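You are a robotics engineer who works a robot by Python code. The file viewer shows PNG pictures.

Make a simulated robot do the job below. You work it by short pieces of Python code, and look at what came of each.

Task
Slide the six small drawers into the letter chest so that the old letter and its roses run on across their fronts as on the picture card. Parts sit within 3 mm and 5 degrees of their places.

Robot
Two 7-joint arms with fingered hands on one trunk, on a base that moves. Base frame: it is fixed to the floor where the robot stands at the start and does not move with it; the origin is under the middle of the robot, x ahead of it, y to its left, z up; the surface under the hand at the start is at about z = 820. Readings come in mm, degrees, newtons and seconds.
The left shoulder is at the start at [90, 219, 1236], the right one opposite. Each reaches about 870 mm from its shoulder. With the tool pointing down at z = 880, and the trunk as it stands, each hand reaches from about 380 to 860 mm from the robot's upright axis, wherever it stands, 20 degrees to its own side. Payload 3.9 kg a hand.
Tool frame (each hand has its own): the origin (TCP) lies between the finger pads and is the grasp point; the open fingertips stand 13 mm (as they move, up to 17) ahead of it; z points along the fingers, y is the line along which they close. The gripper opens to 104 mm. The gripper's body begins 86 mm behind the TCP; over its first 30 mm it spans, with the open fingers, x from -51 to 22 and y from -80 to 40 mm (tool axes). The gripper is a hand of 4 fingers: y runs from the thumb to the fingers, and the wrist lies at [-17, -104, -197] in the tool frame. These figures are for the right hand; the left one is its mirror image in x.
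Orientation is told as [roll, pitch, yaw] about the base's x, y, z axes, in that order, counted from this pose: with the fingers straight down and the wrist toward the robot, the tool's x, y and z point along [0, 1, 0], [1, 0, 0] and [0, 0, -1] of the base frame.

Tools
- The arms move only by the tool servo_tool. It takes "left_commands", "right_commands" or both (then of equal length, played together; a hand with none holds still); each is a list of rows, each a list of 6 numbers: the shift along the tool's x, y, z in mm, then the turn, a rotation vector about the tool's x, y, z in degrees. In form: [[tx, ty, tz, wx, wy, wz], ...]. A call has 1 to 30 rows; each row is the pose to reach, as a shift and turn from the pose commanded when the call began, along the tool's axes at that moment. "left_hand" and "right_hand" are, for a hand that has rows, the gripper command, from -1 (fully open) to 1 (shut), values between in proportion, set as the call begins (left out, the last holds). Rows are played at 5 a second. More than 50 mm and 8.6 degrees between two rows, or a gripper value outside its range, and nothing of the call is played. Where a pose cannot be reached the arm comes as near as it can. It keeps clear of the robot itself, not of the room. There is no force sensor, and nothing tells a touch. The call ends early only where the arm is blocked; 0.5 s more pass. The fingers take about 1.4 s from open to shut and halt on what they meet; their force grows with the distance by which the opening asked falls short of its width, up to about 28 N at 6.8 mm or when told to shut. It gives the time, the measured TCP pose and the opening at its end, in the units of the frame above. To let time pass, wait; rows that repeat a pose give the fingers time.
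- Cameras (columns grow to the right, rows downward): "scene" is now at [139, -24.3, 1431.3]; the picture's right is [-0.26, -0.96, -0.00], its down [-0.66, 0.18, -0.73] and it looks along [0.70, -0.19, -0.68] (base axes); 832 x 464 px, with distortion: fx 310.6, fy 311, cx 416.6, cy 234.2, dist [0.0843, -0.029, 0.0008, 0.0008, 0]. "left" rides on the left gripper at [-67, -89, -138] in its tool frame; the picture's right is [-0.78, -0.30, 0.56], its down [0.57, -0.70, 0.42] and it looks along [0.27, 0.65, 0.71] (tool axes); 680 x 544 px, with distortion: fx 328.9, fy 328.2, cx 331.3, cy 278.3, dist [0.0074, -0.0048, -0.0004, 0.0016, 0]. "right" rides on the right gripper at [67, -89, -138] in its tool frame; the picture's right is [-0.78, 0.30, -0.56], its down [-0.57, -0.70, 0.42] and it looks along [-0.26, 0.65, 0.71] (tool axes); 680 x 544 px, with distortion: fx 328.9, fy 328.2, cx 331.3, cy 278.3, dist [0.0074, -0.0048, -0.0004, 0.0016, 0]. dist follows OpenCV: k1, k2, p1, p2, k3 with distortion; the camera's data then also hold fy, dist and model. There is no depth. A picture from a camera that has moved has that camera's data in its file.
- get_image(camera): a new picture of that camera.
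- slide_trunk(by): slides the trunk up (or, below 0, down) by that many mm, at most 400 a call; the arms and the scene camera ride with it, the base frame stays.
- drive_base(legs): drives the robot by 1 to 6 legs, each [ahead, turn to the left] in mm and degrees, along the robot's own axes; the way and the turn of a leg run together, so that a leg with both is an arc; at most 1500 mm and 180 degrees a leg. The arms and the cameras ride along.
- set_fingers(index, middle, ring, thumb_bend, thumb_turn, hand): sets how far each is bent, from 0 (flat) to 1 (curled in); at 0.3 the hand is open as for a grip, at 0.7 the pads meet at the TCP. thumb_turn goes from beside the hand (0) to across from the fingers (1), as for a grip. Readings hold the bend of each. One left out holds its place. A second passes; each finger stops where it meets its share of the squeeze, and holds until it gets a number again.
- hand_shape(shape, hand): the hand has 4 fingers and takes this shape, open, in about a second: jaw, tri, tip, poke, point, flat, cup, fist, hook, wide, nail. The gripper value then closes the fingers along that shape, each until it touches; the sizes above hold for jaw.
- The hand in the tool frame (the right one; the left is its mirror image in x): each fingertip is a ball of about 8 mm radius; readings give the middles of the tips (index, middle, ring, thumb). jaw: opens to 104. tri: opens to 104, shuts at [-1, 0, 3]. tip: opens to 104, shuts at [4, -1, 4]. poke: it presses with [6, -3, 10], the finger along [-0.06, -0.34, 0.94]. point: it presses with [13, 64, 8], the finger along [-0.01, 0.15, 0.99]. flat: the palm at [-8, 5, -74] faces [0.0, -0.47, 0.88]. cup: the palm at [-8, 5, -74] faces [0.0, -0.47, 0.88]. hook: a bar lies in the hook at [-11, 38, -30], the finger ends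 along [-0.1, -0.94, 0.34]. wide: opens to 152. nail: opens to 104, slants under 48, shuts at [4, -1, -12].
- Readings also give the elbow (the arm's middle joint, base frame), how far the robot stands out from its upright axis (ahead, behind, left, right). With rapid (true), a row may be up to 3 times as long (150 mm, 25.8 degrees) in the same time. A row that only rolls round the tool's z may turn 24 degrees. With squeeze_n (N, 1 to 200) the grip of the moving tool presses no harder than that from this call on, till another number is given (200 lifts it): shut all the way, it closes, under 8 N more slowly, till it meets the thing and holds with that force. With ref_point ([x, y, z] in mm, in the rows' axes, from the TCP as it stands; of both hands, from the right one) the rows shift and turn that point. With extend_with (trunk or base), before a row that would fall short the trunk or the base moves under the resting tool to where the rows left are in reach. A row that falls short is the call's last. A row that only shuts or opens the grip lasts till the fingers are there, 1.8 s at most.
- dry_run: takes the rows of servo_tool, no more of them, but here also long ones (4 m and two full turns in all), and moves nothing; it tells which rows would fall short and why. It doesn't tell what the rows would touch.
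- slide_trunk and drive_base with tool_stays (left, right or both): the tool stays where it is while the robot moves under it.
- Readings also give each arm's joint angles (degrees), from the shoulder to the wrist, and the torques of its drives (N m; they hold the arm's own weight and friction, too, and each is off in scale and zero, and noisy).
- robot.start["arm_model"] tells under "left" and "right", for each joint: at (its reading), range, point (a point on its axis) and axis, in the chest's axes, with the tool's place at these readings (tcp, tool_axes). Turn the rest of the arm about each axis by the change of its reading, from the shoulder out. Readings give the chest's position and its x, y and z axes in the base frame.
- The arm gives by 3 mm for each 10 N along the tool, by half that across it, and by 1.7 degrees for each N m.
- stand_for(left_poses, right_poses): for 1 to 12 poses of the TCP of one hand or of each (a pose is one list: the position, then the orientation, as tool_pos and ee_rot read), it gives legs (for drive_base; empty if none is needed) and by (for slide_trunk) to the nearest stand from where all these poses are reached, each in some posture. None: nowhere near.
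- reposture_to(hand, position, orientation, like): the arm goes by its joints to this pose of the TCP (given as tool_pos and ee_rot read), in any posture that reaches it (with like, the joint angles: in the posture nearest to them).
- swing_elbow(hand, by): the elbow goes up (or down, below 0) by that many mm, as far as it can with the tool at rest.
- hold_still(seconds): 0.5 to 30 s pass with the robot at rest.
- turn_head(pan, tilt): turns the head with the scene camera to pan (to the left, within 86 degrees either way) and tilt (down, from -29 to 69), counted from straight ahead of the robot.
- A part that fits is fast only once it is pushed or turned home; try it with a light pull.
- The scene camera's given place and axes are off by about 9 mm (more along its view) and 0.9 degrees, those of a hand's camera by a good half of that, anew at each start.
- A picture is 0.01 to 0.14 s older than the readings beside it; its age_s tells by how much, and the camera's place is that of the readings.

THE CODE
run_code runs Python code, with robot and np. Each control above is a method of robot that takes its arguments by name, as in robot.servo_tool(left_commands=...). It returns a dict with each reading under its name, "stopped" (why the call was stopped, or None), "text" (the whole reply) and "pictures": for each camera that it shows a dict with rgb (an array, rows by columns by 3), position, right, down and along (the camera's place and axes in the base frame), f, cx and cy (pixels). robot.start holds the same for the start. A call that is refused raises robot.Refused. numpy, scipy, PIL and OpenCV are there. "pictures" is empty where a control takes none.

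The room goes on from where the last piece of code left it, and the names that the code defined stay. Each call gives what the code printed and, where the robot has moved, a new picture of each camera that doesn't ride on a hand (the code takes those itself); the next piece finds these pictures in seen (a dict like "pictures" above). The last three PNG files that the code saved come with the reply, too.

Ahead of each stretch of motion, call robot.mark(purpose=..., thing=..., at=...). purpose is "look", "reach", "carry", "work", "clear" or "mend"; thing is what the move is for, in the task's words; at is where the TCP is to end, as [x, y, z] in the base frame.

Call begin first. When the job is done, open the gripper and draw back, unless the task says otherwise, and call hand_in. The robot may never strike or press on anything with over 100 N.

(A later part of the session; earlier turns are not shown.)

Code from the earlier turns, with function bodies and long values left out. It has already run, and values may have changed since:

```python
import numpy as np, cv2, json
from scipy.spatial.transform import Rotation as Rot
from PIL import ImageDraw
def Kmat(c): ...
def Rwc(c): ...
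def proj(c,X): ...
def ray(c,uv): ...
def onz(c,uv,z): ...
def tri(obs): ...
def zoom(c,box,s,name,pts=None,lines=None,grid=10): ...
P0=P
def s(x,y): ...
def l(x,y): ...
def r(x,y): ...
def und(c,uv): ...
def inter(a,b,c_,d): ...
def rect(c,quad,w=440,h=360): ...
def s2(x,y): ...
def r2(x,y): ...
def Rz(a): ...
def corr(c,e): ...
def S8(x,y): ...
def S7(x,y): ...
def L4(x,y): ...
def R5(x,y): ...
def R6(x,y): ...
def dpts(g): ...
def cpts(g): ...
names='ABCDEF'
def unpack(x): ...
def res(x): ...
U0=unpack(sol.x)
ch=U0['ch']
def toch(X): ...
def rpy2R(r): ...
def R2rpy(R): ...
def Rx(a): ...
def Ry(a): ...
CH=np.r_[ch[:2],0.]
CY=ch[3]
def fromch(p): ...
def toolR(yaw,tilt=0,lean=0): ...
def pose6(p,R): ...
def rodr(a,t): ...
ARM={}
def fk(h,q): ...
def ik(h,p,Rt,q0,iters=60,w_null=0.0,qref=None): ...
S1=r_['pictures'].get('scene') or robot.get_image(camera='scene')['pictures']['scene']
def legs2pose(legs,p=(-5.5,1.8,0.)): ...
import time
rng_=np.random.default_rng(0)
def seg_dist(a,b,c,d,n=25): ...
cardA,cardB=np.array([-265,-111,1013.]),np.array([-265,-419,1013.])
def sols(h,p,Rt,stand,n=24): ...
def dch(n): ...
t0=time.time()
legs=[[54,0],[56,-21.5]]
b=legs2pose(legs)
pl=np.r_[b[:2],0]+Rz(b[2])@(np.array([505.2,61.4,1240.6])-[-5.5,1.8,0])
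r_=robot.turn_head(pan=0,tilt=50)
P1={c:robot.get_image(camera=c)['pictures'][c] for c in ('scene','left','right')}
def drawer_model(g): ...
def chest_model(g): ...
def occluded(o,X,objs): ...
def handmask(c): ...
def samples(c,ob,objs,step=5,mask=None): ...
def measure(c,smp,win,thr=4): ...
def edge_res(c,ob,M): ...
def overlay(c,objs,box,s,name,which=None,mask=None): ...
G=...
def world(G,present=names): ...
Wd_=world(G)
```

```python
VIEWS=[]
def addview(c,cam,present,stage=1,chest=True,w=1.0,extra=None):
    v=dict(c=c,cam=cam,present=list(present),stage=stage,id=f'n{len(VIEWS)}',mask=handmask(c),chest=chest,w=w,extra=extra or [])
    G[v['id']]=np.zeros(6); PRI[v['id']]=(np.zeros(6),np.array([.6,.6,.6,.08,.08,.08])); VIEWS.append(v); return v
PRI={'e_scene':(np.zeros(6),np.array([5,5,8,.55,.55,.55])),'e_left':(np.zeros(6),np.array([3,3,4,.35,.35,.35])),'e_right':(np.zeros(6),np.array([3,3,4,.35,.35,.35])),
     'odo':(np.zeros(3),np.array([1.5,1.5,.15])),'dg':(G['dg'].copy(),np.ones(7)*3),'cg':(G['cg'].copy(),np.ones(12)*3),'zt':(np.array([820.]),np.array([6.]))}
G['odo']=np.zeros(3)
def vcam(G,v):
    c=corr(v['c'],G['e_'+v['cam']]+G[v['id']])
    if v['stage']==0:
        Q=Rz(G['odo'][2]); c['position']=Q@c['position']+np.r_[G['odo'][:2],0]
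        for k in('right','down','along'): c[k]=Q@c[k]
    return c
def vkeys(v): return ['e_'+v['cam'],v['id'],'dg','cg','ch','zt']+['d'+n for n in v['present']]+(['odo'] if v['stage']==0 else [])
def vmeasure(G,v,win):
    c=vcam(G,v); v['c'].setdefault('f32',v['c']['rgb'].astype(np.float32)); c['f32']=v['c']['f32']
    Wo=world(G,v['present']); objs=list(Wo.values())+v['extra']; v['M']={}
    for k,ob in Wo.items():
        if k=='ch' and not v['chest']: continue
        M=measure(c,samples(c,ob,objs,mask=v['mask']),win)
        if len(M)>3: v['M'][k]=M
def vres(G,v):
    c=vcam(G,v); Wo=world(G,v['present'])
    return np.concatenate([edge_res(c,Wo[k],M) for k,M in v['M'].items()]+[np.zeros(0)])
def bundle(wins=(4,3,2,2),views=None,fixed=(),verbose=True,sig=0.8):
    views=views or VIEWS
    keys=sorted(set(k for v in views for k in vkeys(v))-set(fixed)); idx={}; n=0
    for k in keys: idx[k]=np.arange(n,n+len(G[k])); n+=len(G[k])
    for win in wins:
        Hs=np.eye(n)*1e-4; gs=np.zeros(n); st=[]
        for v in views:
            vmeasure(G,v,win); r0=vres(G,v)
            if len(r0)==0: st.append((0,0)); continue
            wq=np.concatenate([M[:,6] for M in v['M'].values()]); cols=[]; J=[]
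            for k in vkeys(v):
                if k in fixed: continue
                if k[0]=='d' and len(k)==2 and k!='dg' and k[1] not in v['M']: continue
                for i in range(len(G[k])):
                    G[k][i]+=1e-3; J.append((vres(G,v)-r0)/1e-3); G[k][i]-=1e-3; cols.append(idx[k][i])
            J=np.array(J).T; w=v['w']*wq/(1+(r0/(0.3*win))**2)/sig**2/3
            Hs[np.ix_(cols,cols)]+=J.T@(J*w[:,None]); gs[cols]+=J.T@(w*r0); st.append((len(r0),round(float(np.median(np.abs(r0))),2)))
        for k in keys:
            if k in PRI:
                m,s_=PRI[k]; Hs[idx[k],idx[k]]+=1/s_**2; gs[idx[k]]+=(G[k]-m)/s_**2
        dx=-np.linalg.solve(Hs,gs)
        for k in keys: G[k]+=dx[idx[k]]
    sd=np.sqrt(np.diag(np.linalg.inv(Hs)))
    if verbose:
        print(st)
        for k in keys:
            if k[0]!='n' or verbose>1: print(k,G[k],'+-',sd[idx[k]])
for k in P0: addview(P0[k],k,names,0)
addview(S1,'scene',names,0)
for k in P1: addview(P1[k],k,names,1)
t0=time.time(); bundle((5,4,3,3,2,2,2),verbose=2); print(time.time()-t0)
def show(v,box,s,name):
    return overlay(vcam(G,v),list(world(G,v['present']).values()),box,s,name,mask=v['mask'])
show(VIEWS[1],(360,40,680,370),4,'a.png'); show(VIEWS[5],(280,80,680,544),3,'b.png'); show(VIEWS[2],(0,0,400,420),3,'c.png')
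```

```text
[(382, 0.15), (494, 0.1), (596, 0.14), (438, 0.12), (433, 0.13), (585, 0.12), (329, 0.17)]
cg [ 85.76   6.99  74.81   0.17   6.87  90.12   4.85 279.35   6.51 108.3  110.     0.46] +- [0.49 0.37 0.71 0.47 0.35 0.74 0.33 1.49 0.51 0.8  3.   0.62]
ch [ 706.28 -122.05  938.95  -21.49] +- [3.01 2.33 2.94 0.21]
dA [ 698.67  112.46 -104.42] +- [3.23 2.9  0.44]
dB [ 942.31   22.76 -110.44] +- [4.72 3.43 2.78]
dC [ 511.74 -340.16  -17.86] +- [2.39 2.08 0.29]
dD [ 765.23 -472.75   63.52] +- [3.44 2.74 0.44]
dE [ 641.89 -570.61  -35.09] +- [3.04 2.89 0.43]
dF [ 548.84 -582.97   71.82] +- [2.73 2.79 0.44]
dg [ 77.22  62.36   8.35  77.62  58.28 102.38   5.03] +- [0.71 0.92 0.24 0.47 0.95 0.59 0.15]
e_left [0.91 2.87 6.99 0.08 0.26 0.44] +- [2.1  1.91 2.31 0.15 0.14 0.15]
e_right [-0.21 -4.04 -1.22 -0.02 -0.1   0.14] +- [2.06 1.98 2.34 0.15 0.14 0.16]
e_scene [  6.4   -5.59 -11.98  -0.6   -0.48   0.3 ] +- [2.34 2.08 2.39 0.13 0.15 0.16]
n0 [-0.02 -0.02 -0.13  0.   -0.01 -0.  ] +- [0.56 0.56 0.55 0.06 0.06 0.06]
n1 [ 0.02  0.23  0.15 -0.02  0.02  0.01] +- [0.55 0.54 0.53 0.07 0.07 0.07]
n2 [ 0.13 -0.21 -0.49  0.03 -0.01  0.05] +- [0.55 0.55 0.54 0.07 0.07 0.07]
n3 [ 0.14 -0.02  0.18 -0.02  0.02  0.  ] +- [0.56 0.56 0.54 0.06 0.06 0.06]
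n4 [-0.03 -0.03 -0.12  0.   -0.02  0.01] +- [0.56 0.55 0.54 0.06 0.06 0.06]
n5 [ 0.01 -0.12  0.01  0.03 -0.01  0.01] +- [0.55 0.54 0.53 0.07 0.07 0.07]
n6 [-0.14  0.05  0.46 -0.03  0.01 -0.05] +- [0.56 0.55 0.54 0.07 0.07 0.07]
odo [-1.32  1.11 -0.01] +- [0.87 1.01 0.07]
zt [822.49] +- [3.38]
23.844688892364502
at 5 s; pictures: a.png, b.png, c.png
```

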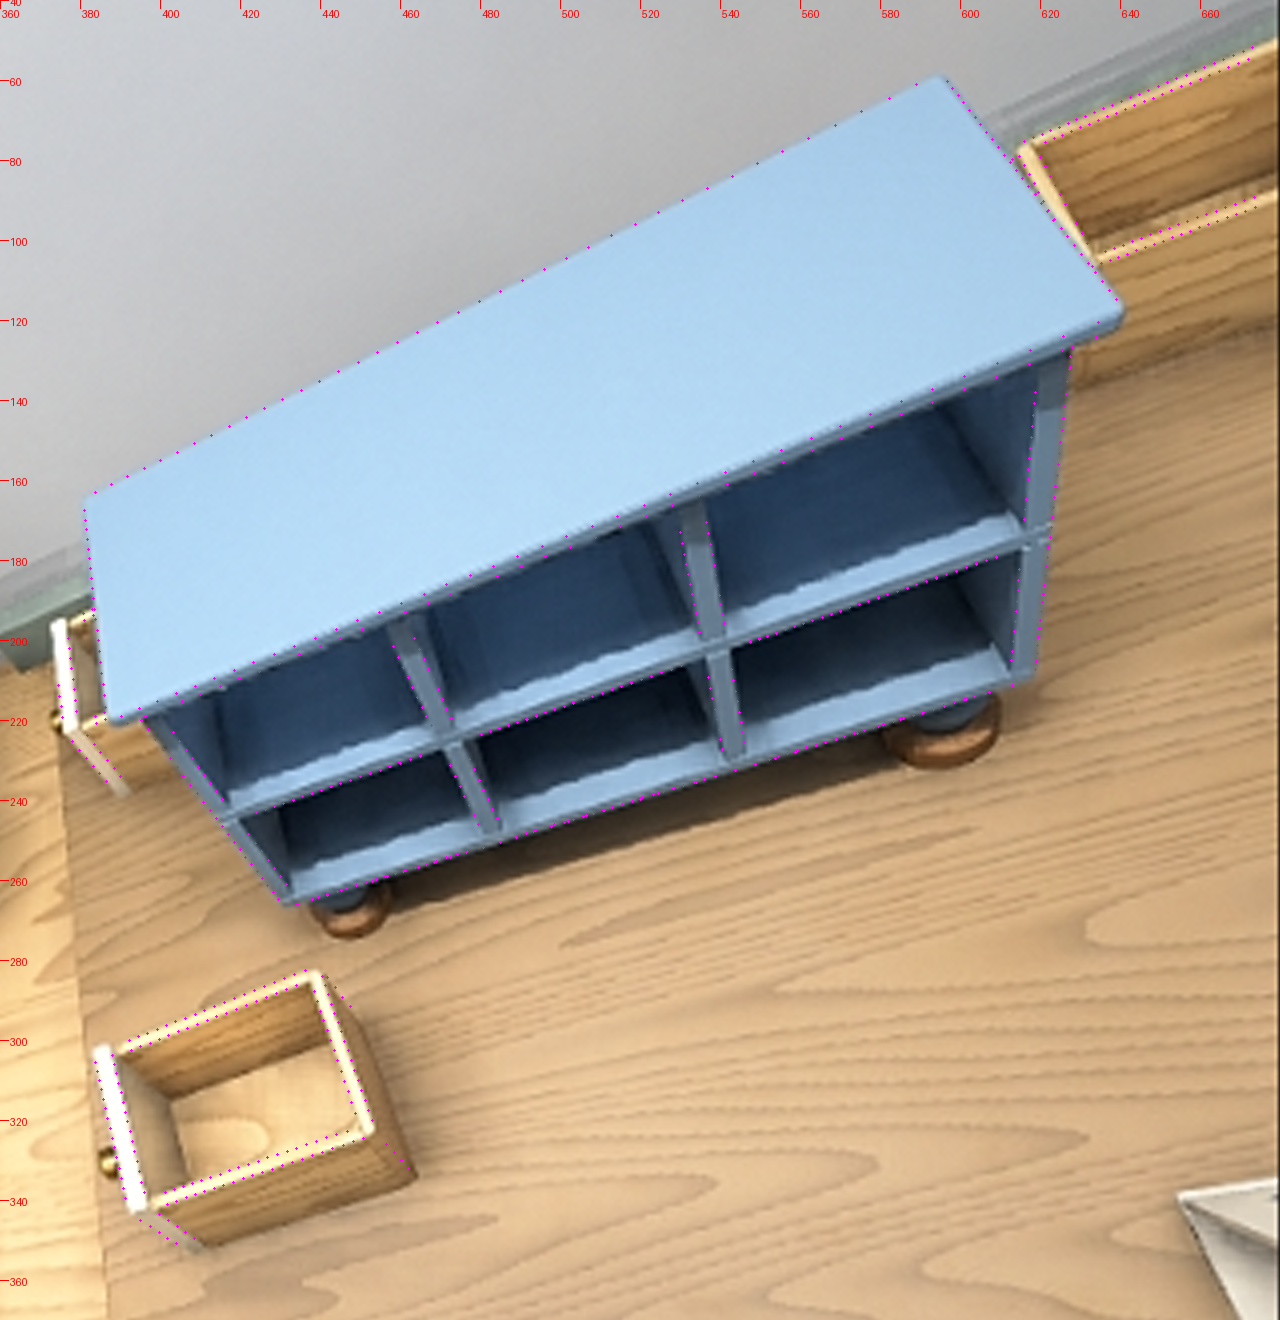

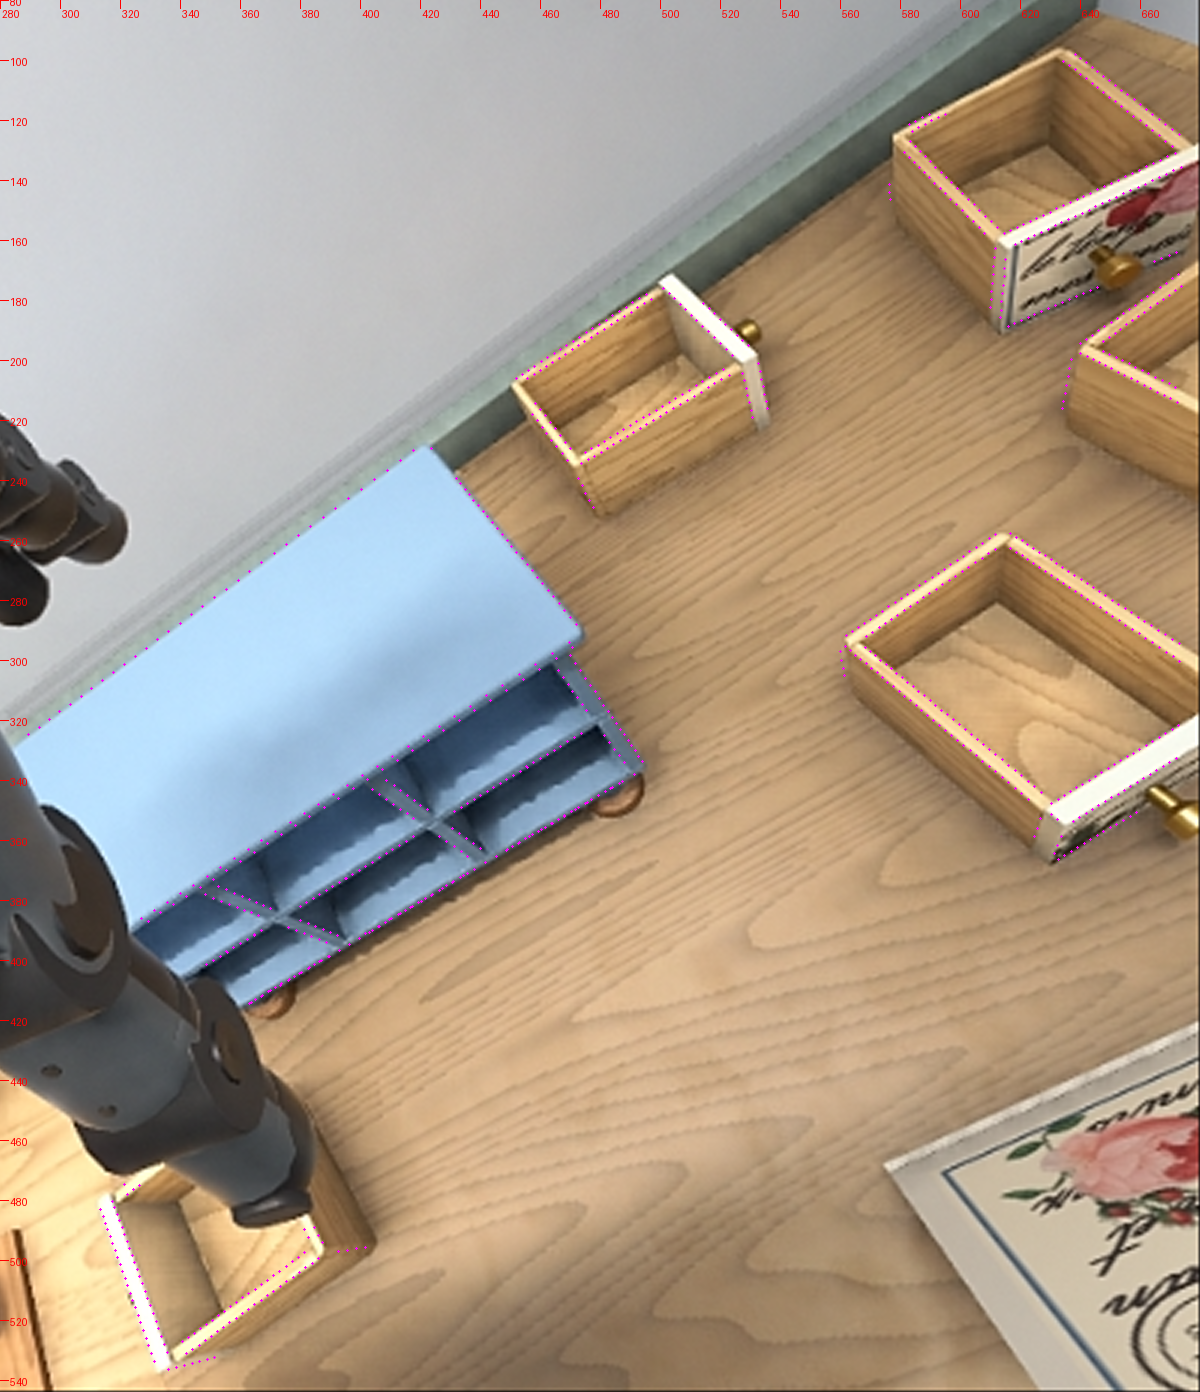

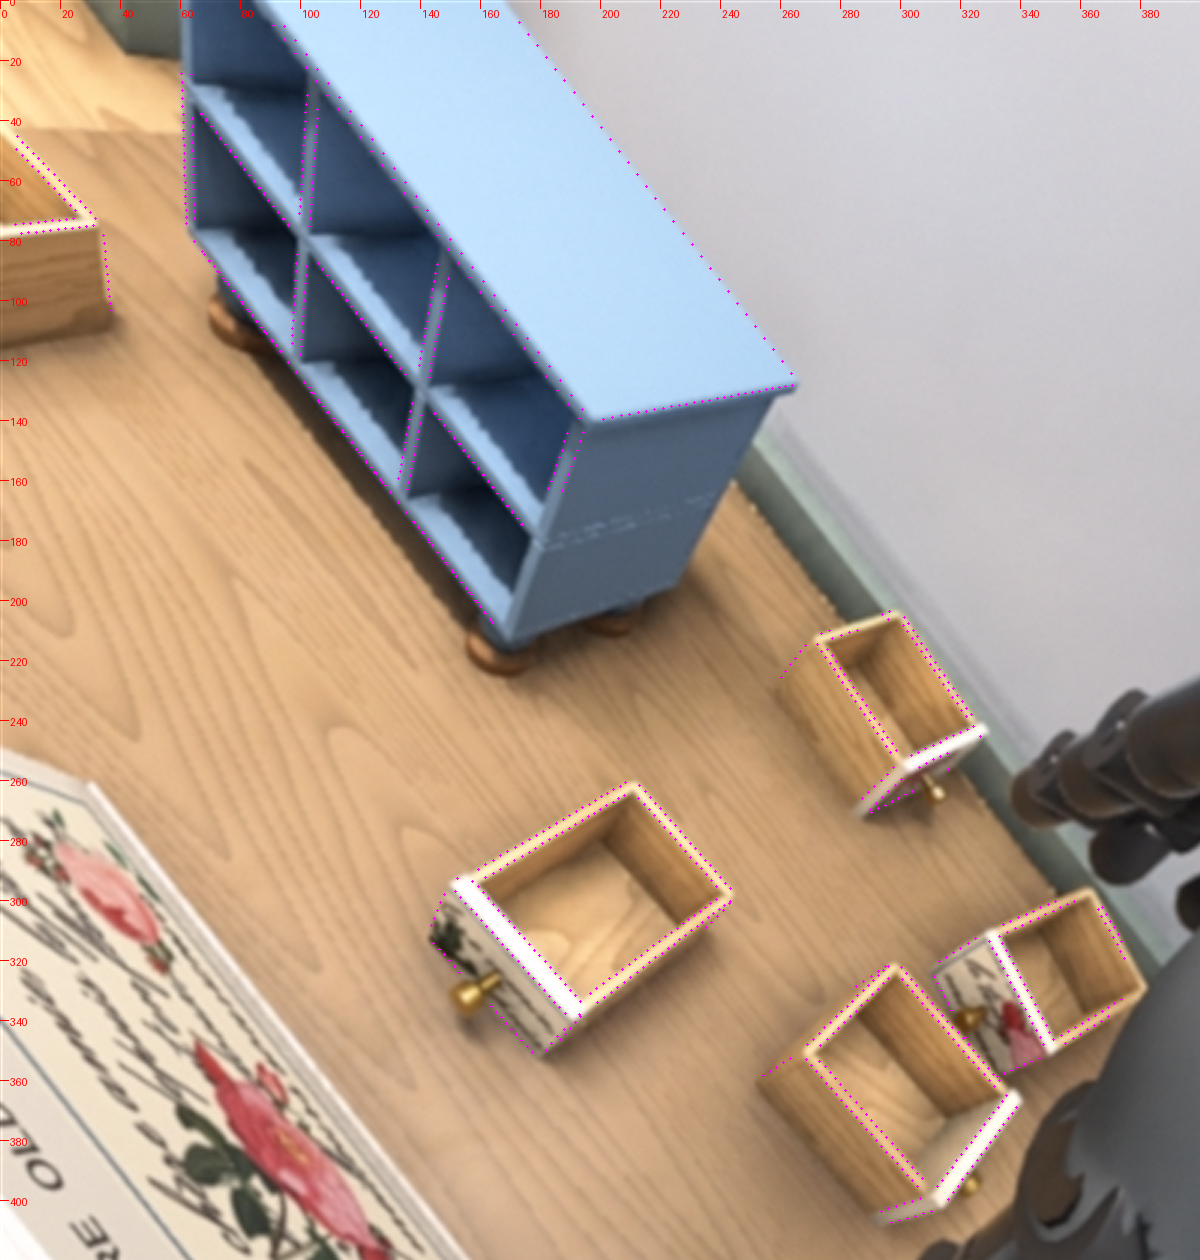

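```python
pE=np.r_[G['dE'][:2],875.]
robot.mark(purpose='reach',thing='the bottom left drawer',at=[float(a) for a in pE])
r_=robot.hand_shape(shape='tri',hand='right'); last=r_
print(r_['text'])
c=robot.get_image(camera='right')['pictures']['right']; zoom(c,(0,0,680,544),2,'a.png',grid=50)
```

```text
time: 5.8
left_tool_pos: [601.1, -141.3, 1240.8]
left_ee_rot: [0.1, 0.0, -21.8]
left_finger_gap: 103.7
left_shape: jaw
left_bend: [0.3, 0.3, 0.3, 0.3, 0.98]
left_fingertips: [[-12.4, 59.7, 2.6], [10.6, 59.7, 3.9], [35.1, 59.4, 0.4], [0.1, -59.7, 0.6]]
left_joint angles: [74.0, 47.1, -34.8, 124.8, 64.2, -115.2, 74.7]
left_joint torques: [18.81, 2.14, 7.35, -0.31, -0.82, 0.29, 0.13]
left_elbow: [562.7, 191.3, 1229.9]
right_tool_pos: [343.9, -569.7, 1179.0]
right_ee_rot: [0.0, 0.0, -21.8]
right_finger_gap: 103.8
right_shape: tri
right_bend: [0.3, 0.3, 0.94, 0.3, 0.98]
right_fingertips: [[12.4, 59.0, 2.1], [-10.7, 60.2, 4.0], [-30.0, -7.1, -51.7], [0.2, -60.2, 1.2]]
right_joint angles: [-3.1, 65.6, 42.1, 130.9, 76.1, -101.4, 22.7]
right_joint torques: [6.38, 11.7, 6.24, 1.06, -0.68, 0.63, 0.1]
right_elbow: [1.3, -501.6, 1119.5]
trunk travel left (down, up): [-675.0, 265.0]
robot x, y, heading: [110.1, -8.7, -21.9]
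stands out: [582.0, 242.0, 431.0, 568.0]
chest position: [110.9, -12.0, 1222.0]
chest axes: [[0.9287, -0.3709, -0.0001], [0.3709, 0.9287, 0.0001], [0.0001, -0.0001, 1.0]]
head pan, tilt: [-0.1, 50.0]
at 6 s; pictures: scene, a.png
```

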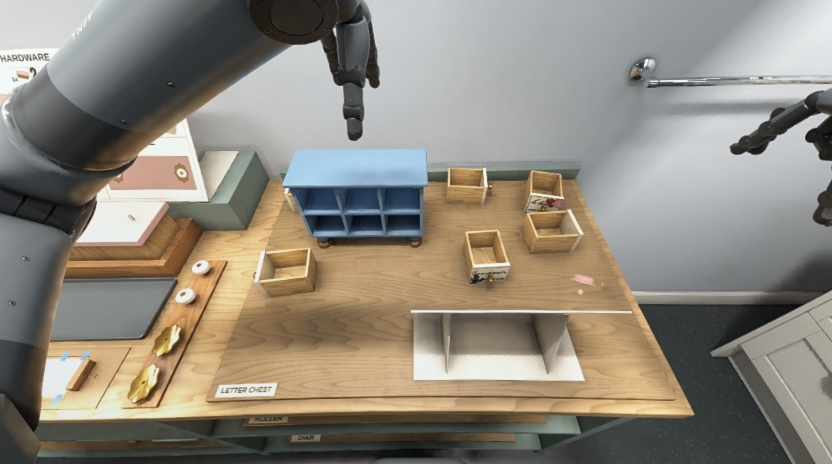

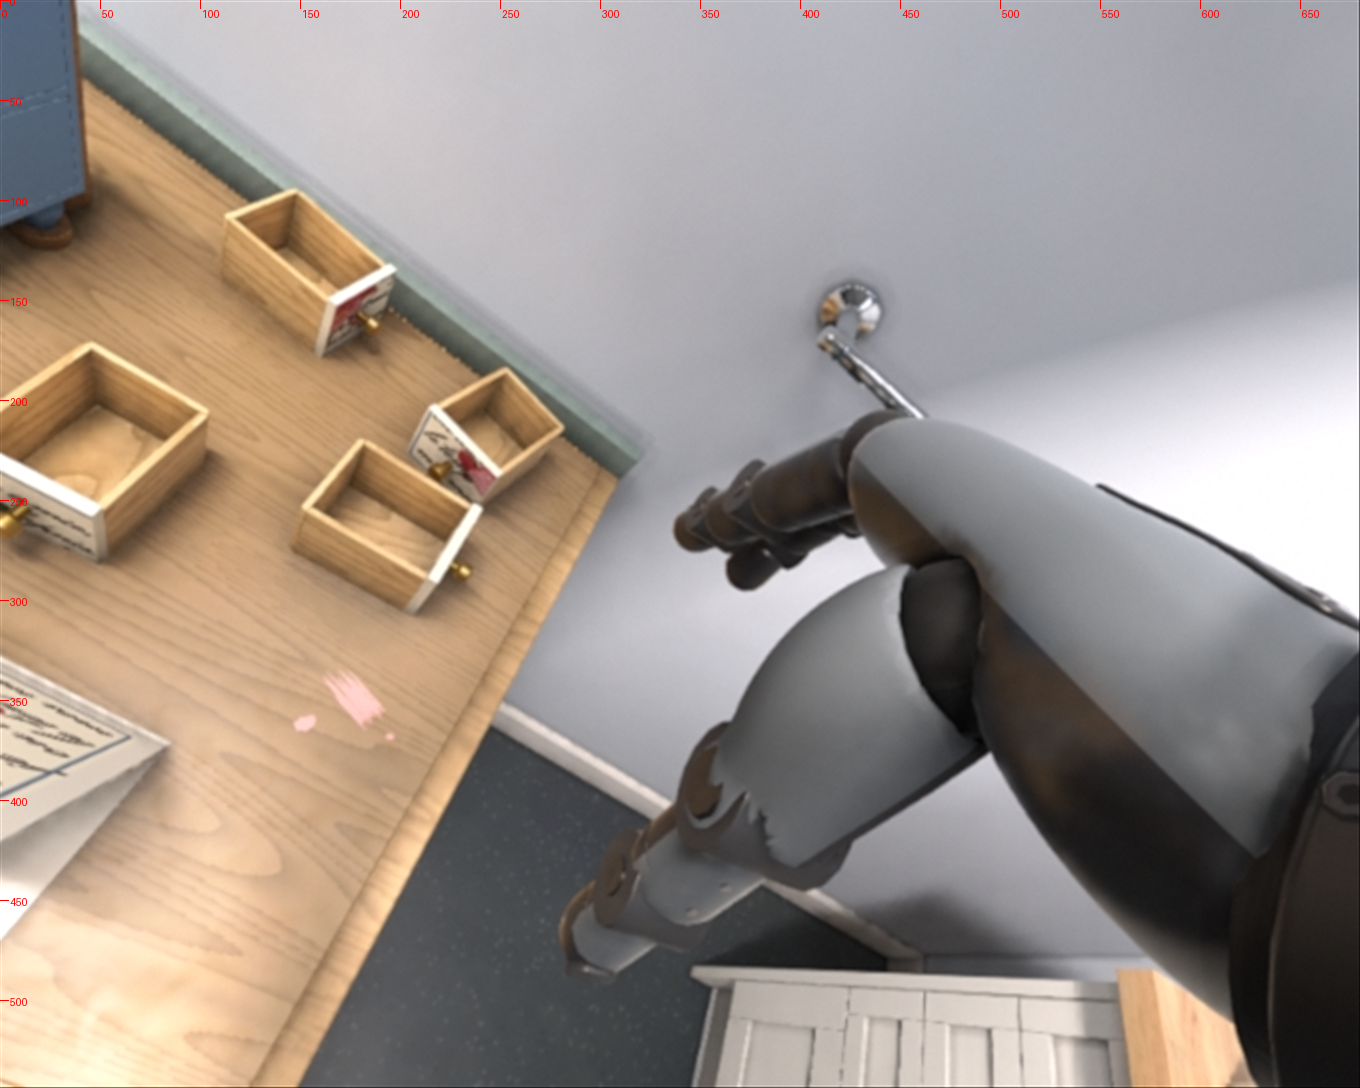

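```python
from scipy.spatial.transform import Slerp
def setframe():
    global CH,CY,ch
    ch=G['ch'].copy(); CH=np.r_[ch[:2],0.]; CY=ch[3]
setframe()
def cur(h): return np.array(last[h+'_tool_pos']),rpy2R(last[h+'_ee_rot'])
def cpose(u,v,z,yaw=0,tilt=0,lean=0): return fromch([u,v,z]),toolR(CY+yaw,tilt,lean)
def path(h,wps,vmax=38,wmax=7,n=None,blend=1.0,nmin=3):
    p0,Ra=cur(h); Ps=np.array([p0]+[w[0] for w in wps]); Rs=Rot.from_matrix([Ra]+[w[1] for w in wps])
    seg=[max(np.linalg.norm(Ps[i+1]-Ps[i])/vmax,np.degrees((Rs[i+1]*Rs[i].inv()).magnitude())/wmax,1e-3) for i in range(len(wps))]
    s_=np.r_[0,np.cumsum(seg)]; T=s_[-1]
    if n is None: n=max(nmin,int(np.ceil(T+2)))
    # speed profile with short ramps
    vel=np.minimum(1,np.minimum((np.arange(n)+.7)/2.5,(n-np.arange(n)-.4)/2.8)); tt=np.cumsum(vel)/vel.sum()*T
    sl=Slerp(s_,Rs); out=[]
    for t in tt:
        t=min(t,T); b=min(blend,t,T-t); ts=np.clip(t+np.linspace(-b,b,9),0,T)
        out.append((np.array([np.interp(ts,s_,Ps[:,k]).mean() for k in range(3)]),sl(ts).mean().as_matrix()))
    return out
def torows(h,pts):
    p0,Ra=cur(h)
    return [[round(float(a),2) for a in np.r_[Ra.T@(p-p0),np.degrees(Rot.from_matrix(Ra.T@Rm).as_rotvec())]] for p,Rm in pts]
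def chestT():
    return np.array(last['chest position']),np.array(last['chest axes']).T
def simulate(h,pts,q=None,dz=0):
    o,Rc=chestT(); o=o+[0,0,dz]; q=np.array(last[h+'_joint angles']) if q is None else q; out=[]
    for p,Rm in pts:
        q,e,W=ik(h,Rc.T@(p-o),Rc.T@Rm,q,iters=30); W=toch(W@Rc.T+o)
        out.append((q.copy(),e,W,min(seg_dist(W[3],W[5],cardA,cardB),seg_dist(W[1],W[3],cardA,cardB))))
    print(h,'sim: max err',round(max(a[1] for a in out),1),'min card',round(min(a[3] for a in out)),'end q',np.round(q),'elbow',np.round(W[3]),'wrist',np.round(W[5]))
    return out
def state(h):
    p,Rm=cur(h); o,Rc=chestT(); q=np.array(last[h+'_joint angles']); W=toch(fk(h,q)[2]@Rc.T+o)
    print(h,'tcp(ch)',toch(p)[0],'rpy',R2rpy(Rz(-CY)@Rm),'gap',last[h+'_finger_gap'],'q',q,'elbow',np.round(toch(last[h+'_elbow'])[0]),'card',round(min(seg_dist(W[3],W[5],cardA,cardB),seg_dist(W[1],W[3],cardA,cardB))),'trunk',o[2],'\n   tips',last[h+'_fingertips'],'bend',last[h+'_bend'])
def go(check=True,**kw):
    """left=pts, right=pts, left_hand=.., right_hand=.."""
    global last
    args={}
    for h in ('left','right'):
        if h in kw: args[h+'_commands']=torows(h,kw.pop(h))
    if check:
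        d=robot.dry_run(**args)
        if 'every row is in reach' not in d['text']:
            print('DRY',d['text']); raise RuntimeError('dry run')
    last=robot.servo_tool(**args,**kw)
    print('t',last['time'],'stopped',last['stopped'])
    for h in ('left','right'):
        if h+'_commands' in args: state(h)
    return last
def mark(purpose,thing,p): robot.mark(purpose=purpose,thing=thing,at=[round(float(a),1) for a in p])
def gval(gap): return 1-2*gap/104.
def grasp_pose(n,h,lean,depth=10,off=7,up=0):
    d=G['d'+n]; sg=1 if h=='right' else -1
    p=np.r_[d[:2],G['zt'][0]]+Rz(d[2])@[G['dg'][2]/2,sg*off,G['dg'][1]-depth+up]
    return p,toolR(d[2],0,sg*lean)
pr,Rr=grasp_pose('E','right',15,up=65)
pr1=pr+[0,0,70]+Rz(CY)@[-60,-20,0]
ptsR=path('right',[(pr1,Rr),(pr,Rr)],n=16,blend=2)
ptsL=path('left',[cpose(-70,350,1020,-45,0,-12)],n=16)
simulate('right',ptsR); simulate('left',ptsL)
print(np.abs(np.diff(np.array(torows('left',ptsL)),axis=0)).max(0),np.abs(np.diff(np.array(torows('right',ptsR)),axis=0)).max(0))
print(robot.dry_run(left_commands=torows('left',ptsL),right_commands=torows('right',ptsR))['text'])
```

```text
right sim: max err 0.0 min card 124 end q [ 47.  48. -47.  82.  28. -75.  48.] elbow [-307. -509. 1112.] wrist [  17. -377. 1134.]
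left sim: max err 0.0 min card 375 end q [ -1.  66.  17. 107.  83. -75. -39.] elbow [-497.  375. 1113.] wrist [-161.  407. 1216.]
[29.71  1.37 16.2   0.35  0.83  3.26] [ 9.2  21.5  19.58  0.17  1.45  1.28]
every row is in reach
left fingertips at the last pose, as now bent (base frame): [[782.0, 171.0, 1013.0], [803.0, 179.0, 1017.0], [824.0, 188.0, 1026.0], [745.0, 284.0, 1017.0]]
right fingertips at the last pose, as now bent (base frame): [[705.0, -591.0, 934.0], [693.0, -610.0, 939.0], [636.0, -575.0, 998.0], [601.0, -532.0, 939.0]]
at 6 s; pictures: scene
```

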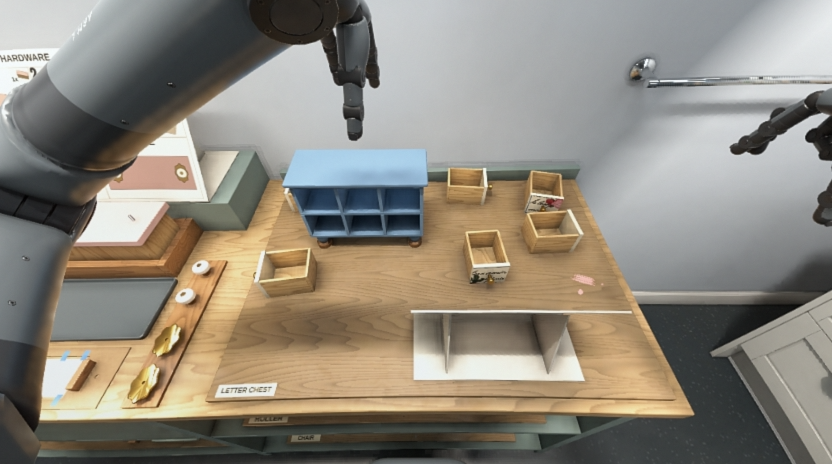

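```python
mark('reach','the bottom left drawer',pr)
last=robot.hand_shape(shape='tri',hand='left')
ptsR=path('right',[(pr1,Rr),(pr,Rr)],n=16,blend=2)
ptsL=path('left',[cpose(-70,350,1020,-45,0,-12)],n=16)
go(left=ptsL,right=ptsR,left_hand=gval(30),right_hand=gval(30))
def snap(*cams): return [robot.get_image(camera=c)['pictures'][c] for c in cams]
cl,cr=snap('left','right')
vl=addview(cl,'left',names); vr=addview(cr,'right',names)
show(vl,(0,0,680,544),2,'a.png'); show(vr,(0,0,680,544),2,'b.png')
```

```text
t 10.4 stopped None
left tcp(ch) [ -71.97  348.2  1017.  ] rpy [ 11.9    0.   -44.81] gap 29.9 q [ -4.2  72.   15.5 107.8  87.6 -68.9 -37.7] elbow [-506.  386. 1141.] card 401 trunk 1224.4 
   tips [[-9.0, 23.0, 4.1], [10.6, 23.6, 4.0], [30.5, -6.3, -53.6], [0.0, -23.8, 3.3]] bend [0.59, 0.59, 0.95, 0.58, 1.0]
right tcp(ch) [ 109.27 -435.17  939.5 ] rpy [-14.9   -0.1  -13.71] gap 30.3 q [ 46.1  46.7 -45.   81.5  27.  -75.8  47.5] elbow [-310. -504. 1105.] card 119 trunk 1224.4 
   tips [[9.0, 23.2, 3.2], [-11.7, 22.4, 4.0], [-29.9, -6.8, -52.9], [-0.2, -23.8, 2.2]] bend [0.59, 0.59, 0.95, 0.58, 1.0]
at 11 s; pictures: scene, a.png, b.png
```

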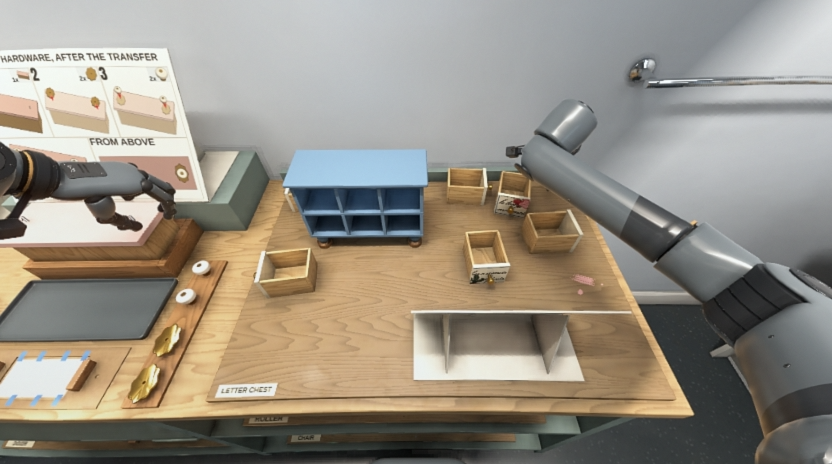

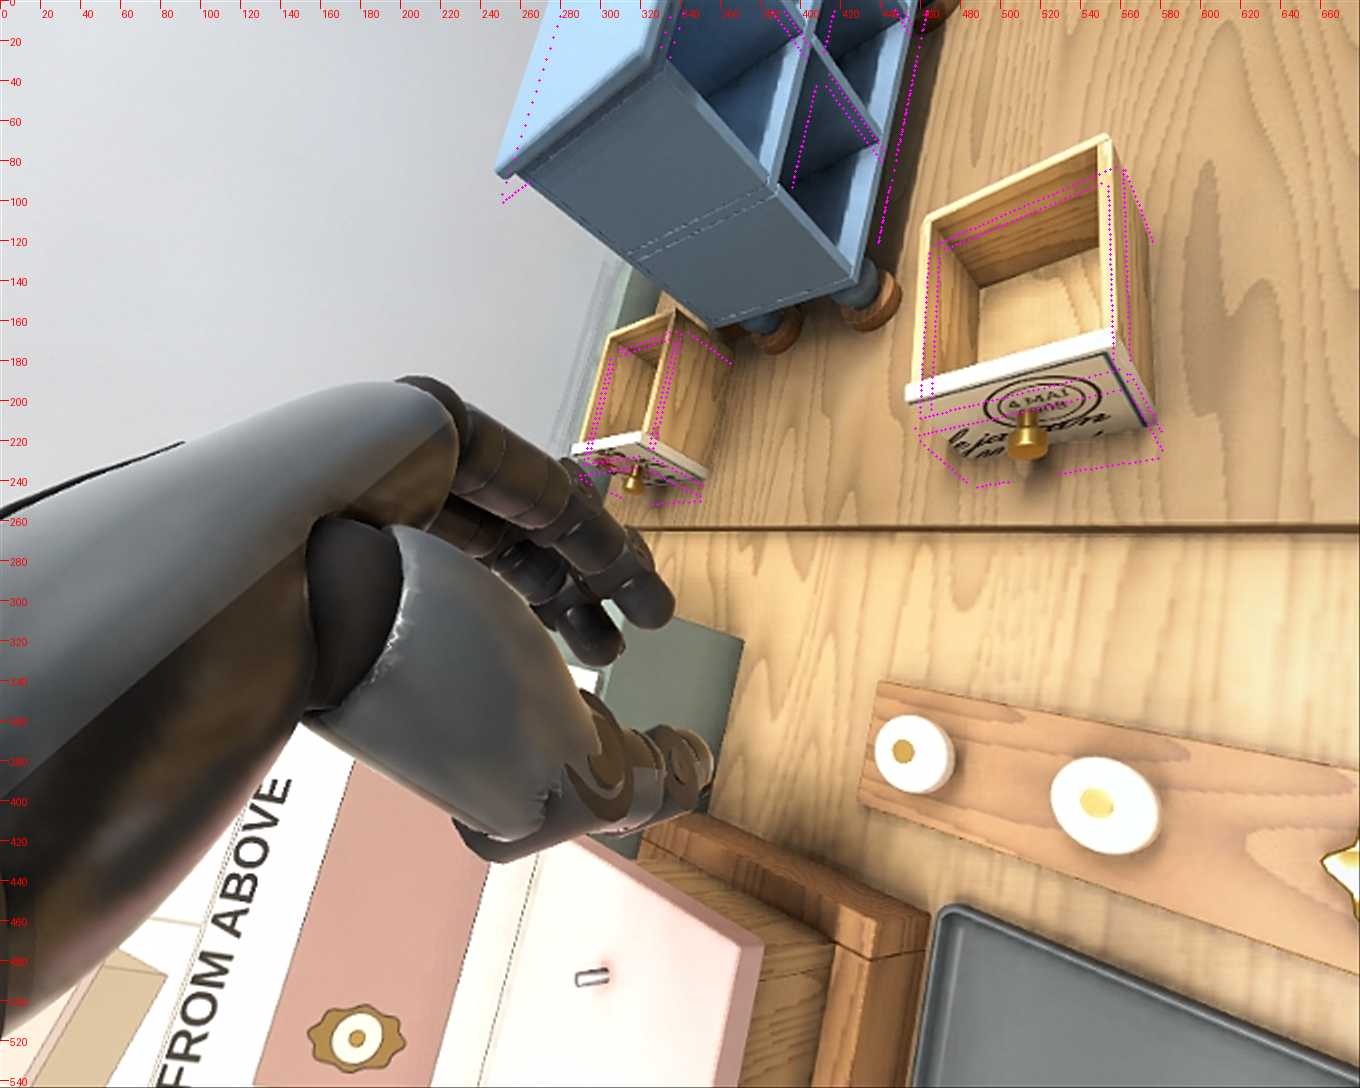

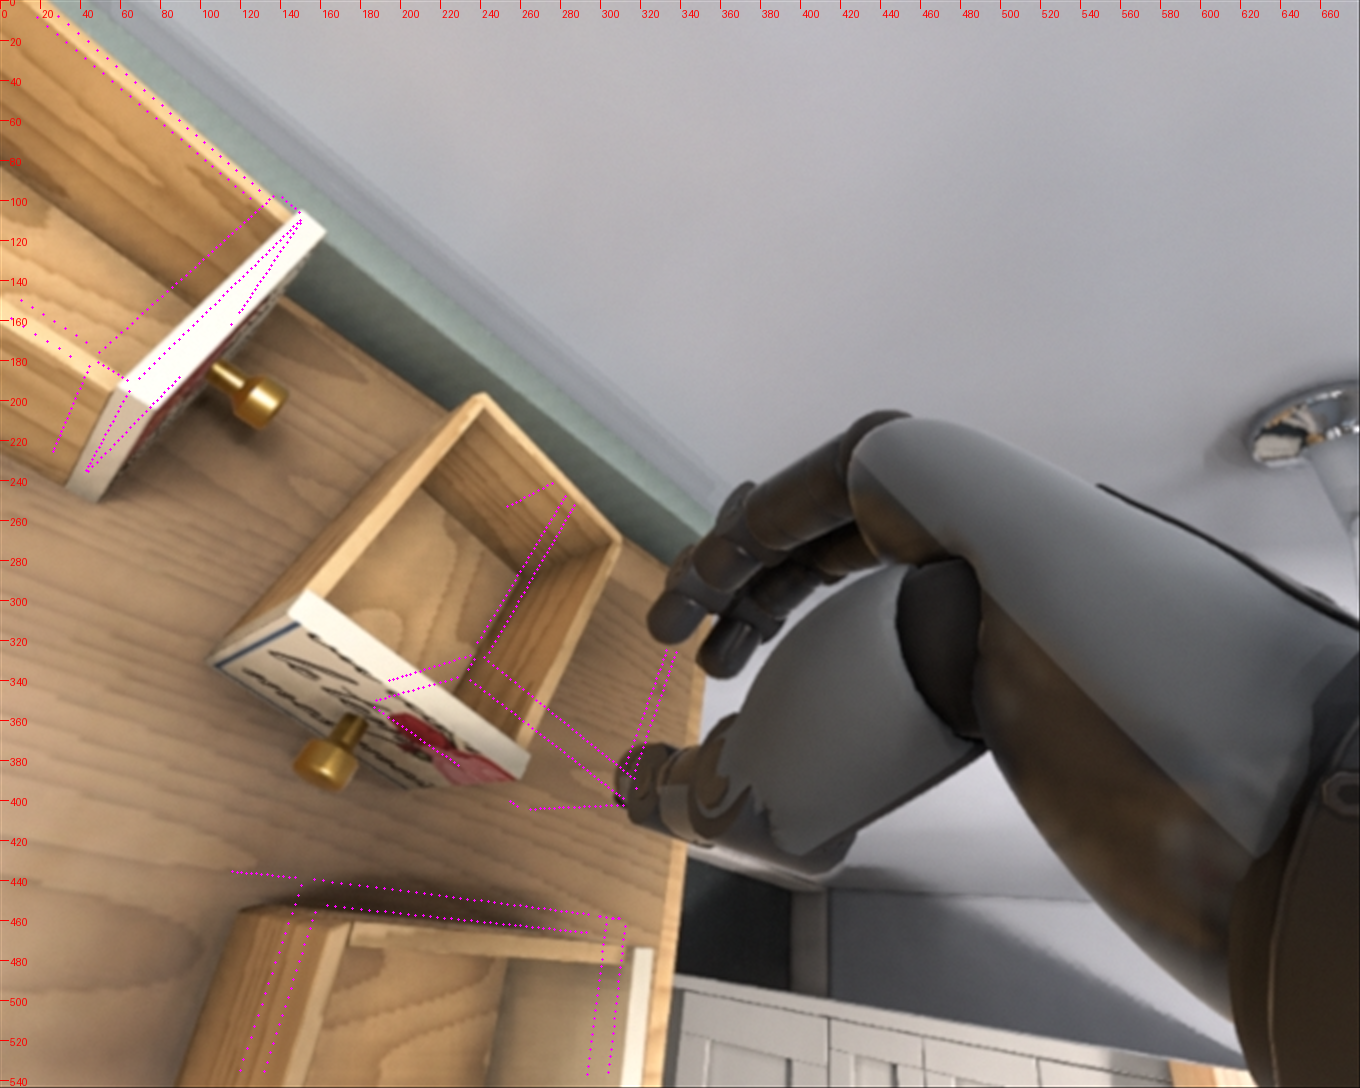

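```python
cs=snap('scene')[0]
# old pose of E becomes X in the earlier views
G['dX']=G['dE'].copy()
for v in VIEWS[:7]: v['present']=[('X' if n=='E' else n) for n in v['present']]
vs=addview(cs,'scene',names)
cc=vcam(G,vr)
q_=onz(cc,[(287/2,611/2),(519/2,780/2),(484/2,391/2),(622/2,543/2)],G['zt'][0]+62); print(toch(q_))
mid=(q_[0]+q_[1])/2; dd=(q_[2]+q_[3])/2-mid
G['dE']=np.r_[mid[:2],np.degrees(np.arctan2(dd[1],dd[0]))]; print(G['dE'],G['dX'])
zoom(cs,(420,140,620,300),8,'a.png')
zoom(cl,(270,140,380,260),10,'b.png')
```

```text
[[ 110.54 -352.23  884.49]
 [  90.9  -431.2   884.49]
 [ 209.77 -377.43  884.49]
 [ 189.08 -451.41  884.49]]
[ 656.47 -523.44  -34.45] [ 641.89 -570.61  -35.09]
at 11 s; pictures: a.png, b.png
```

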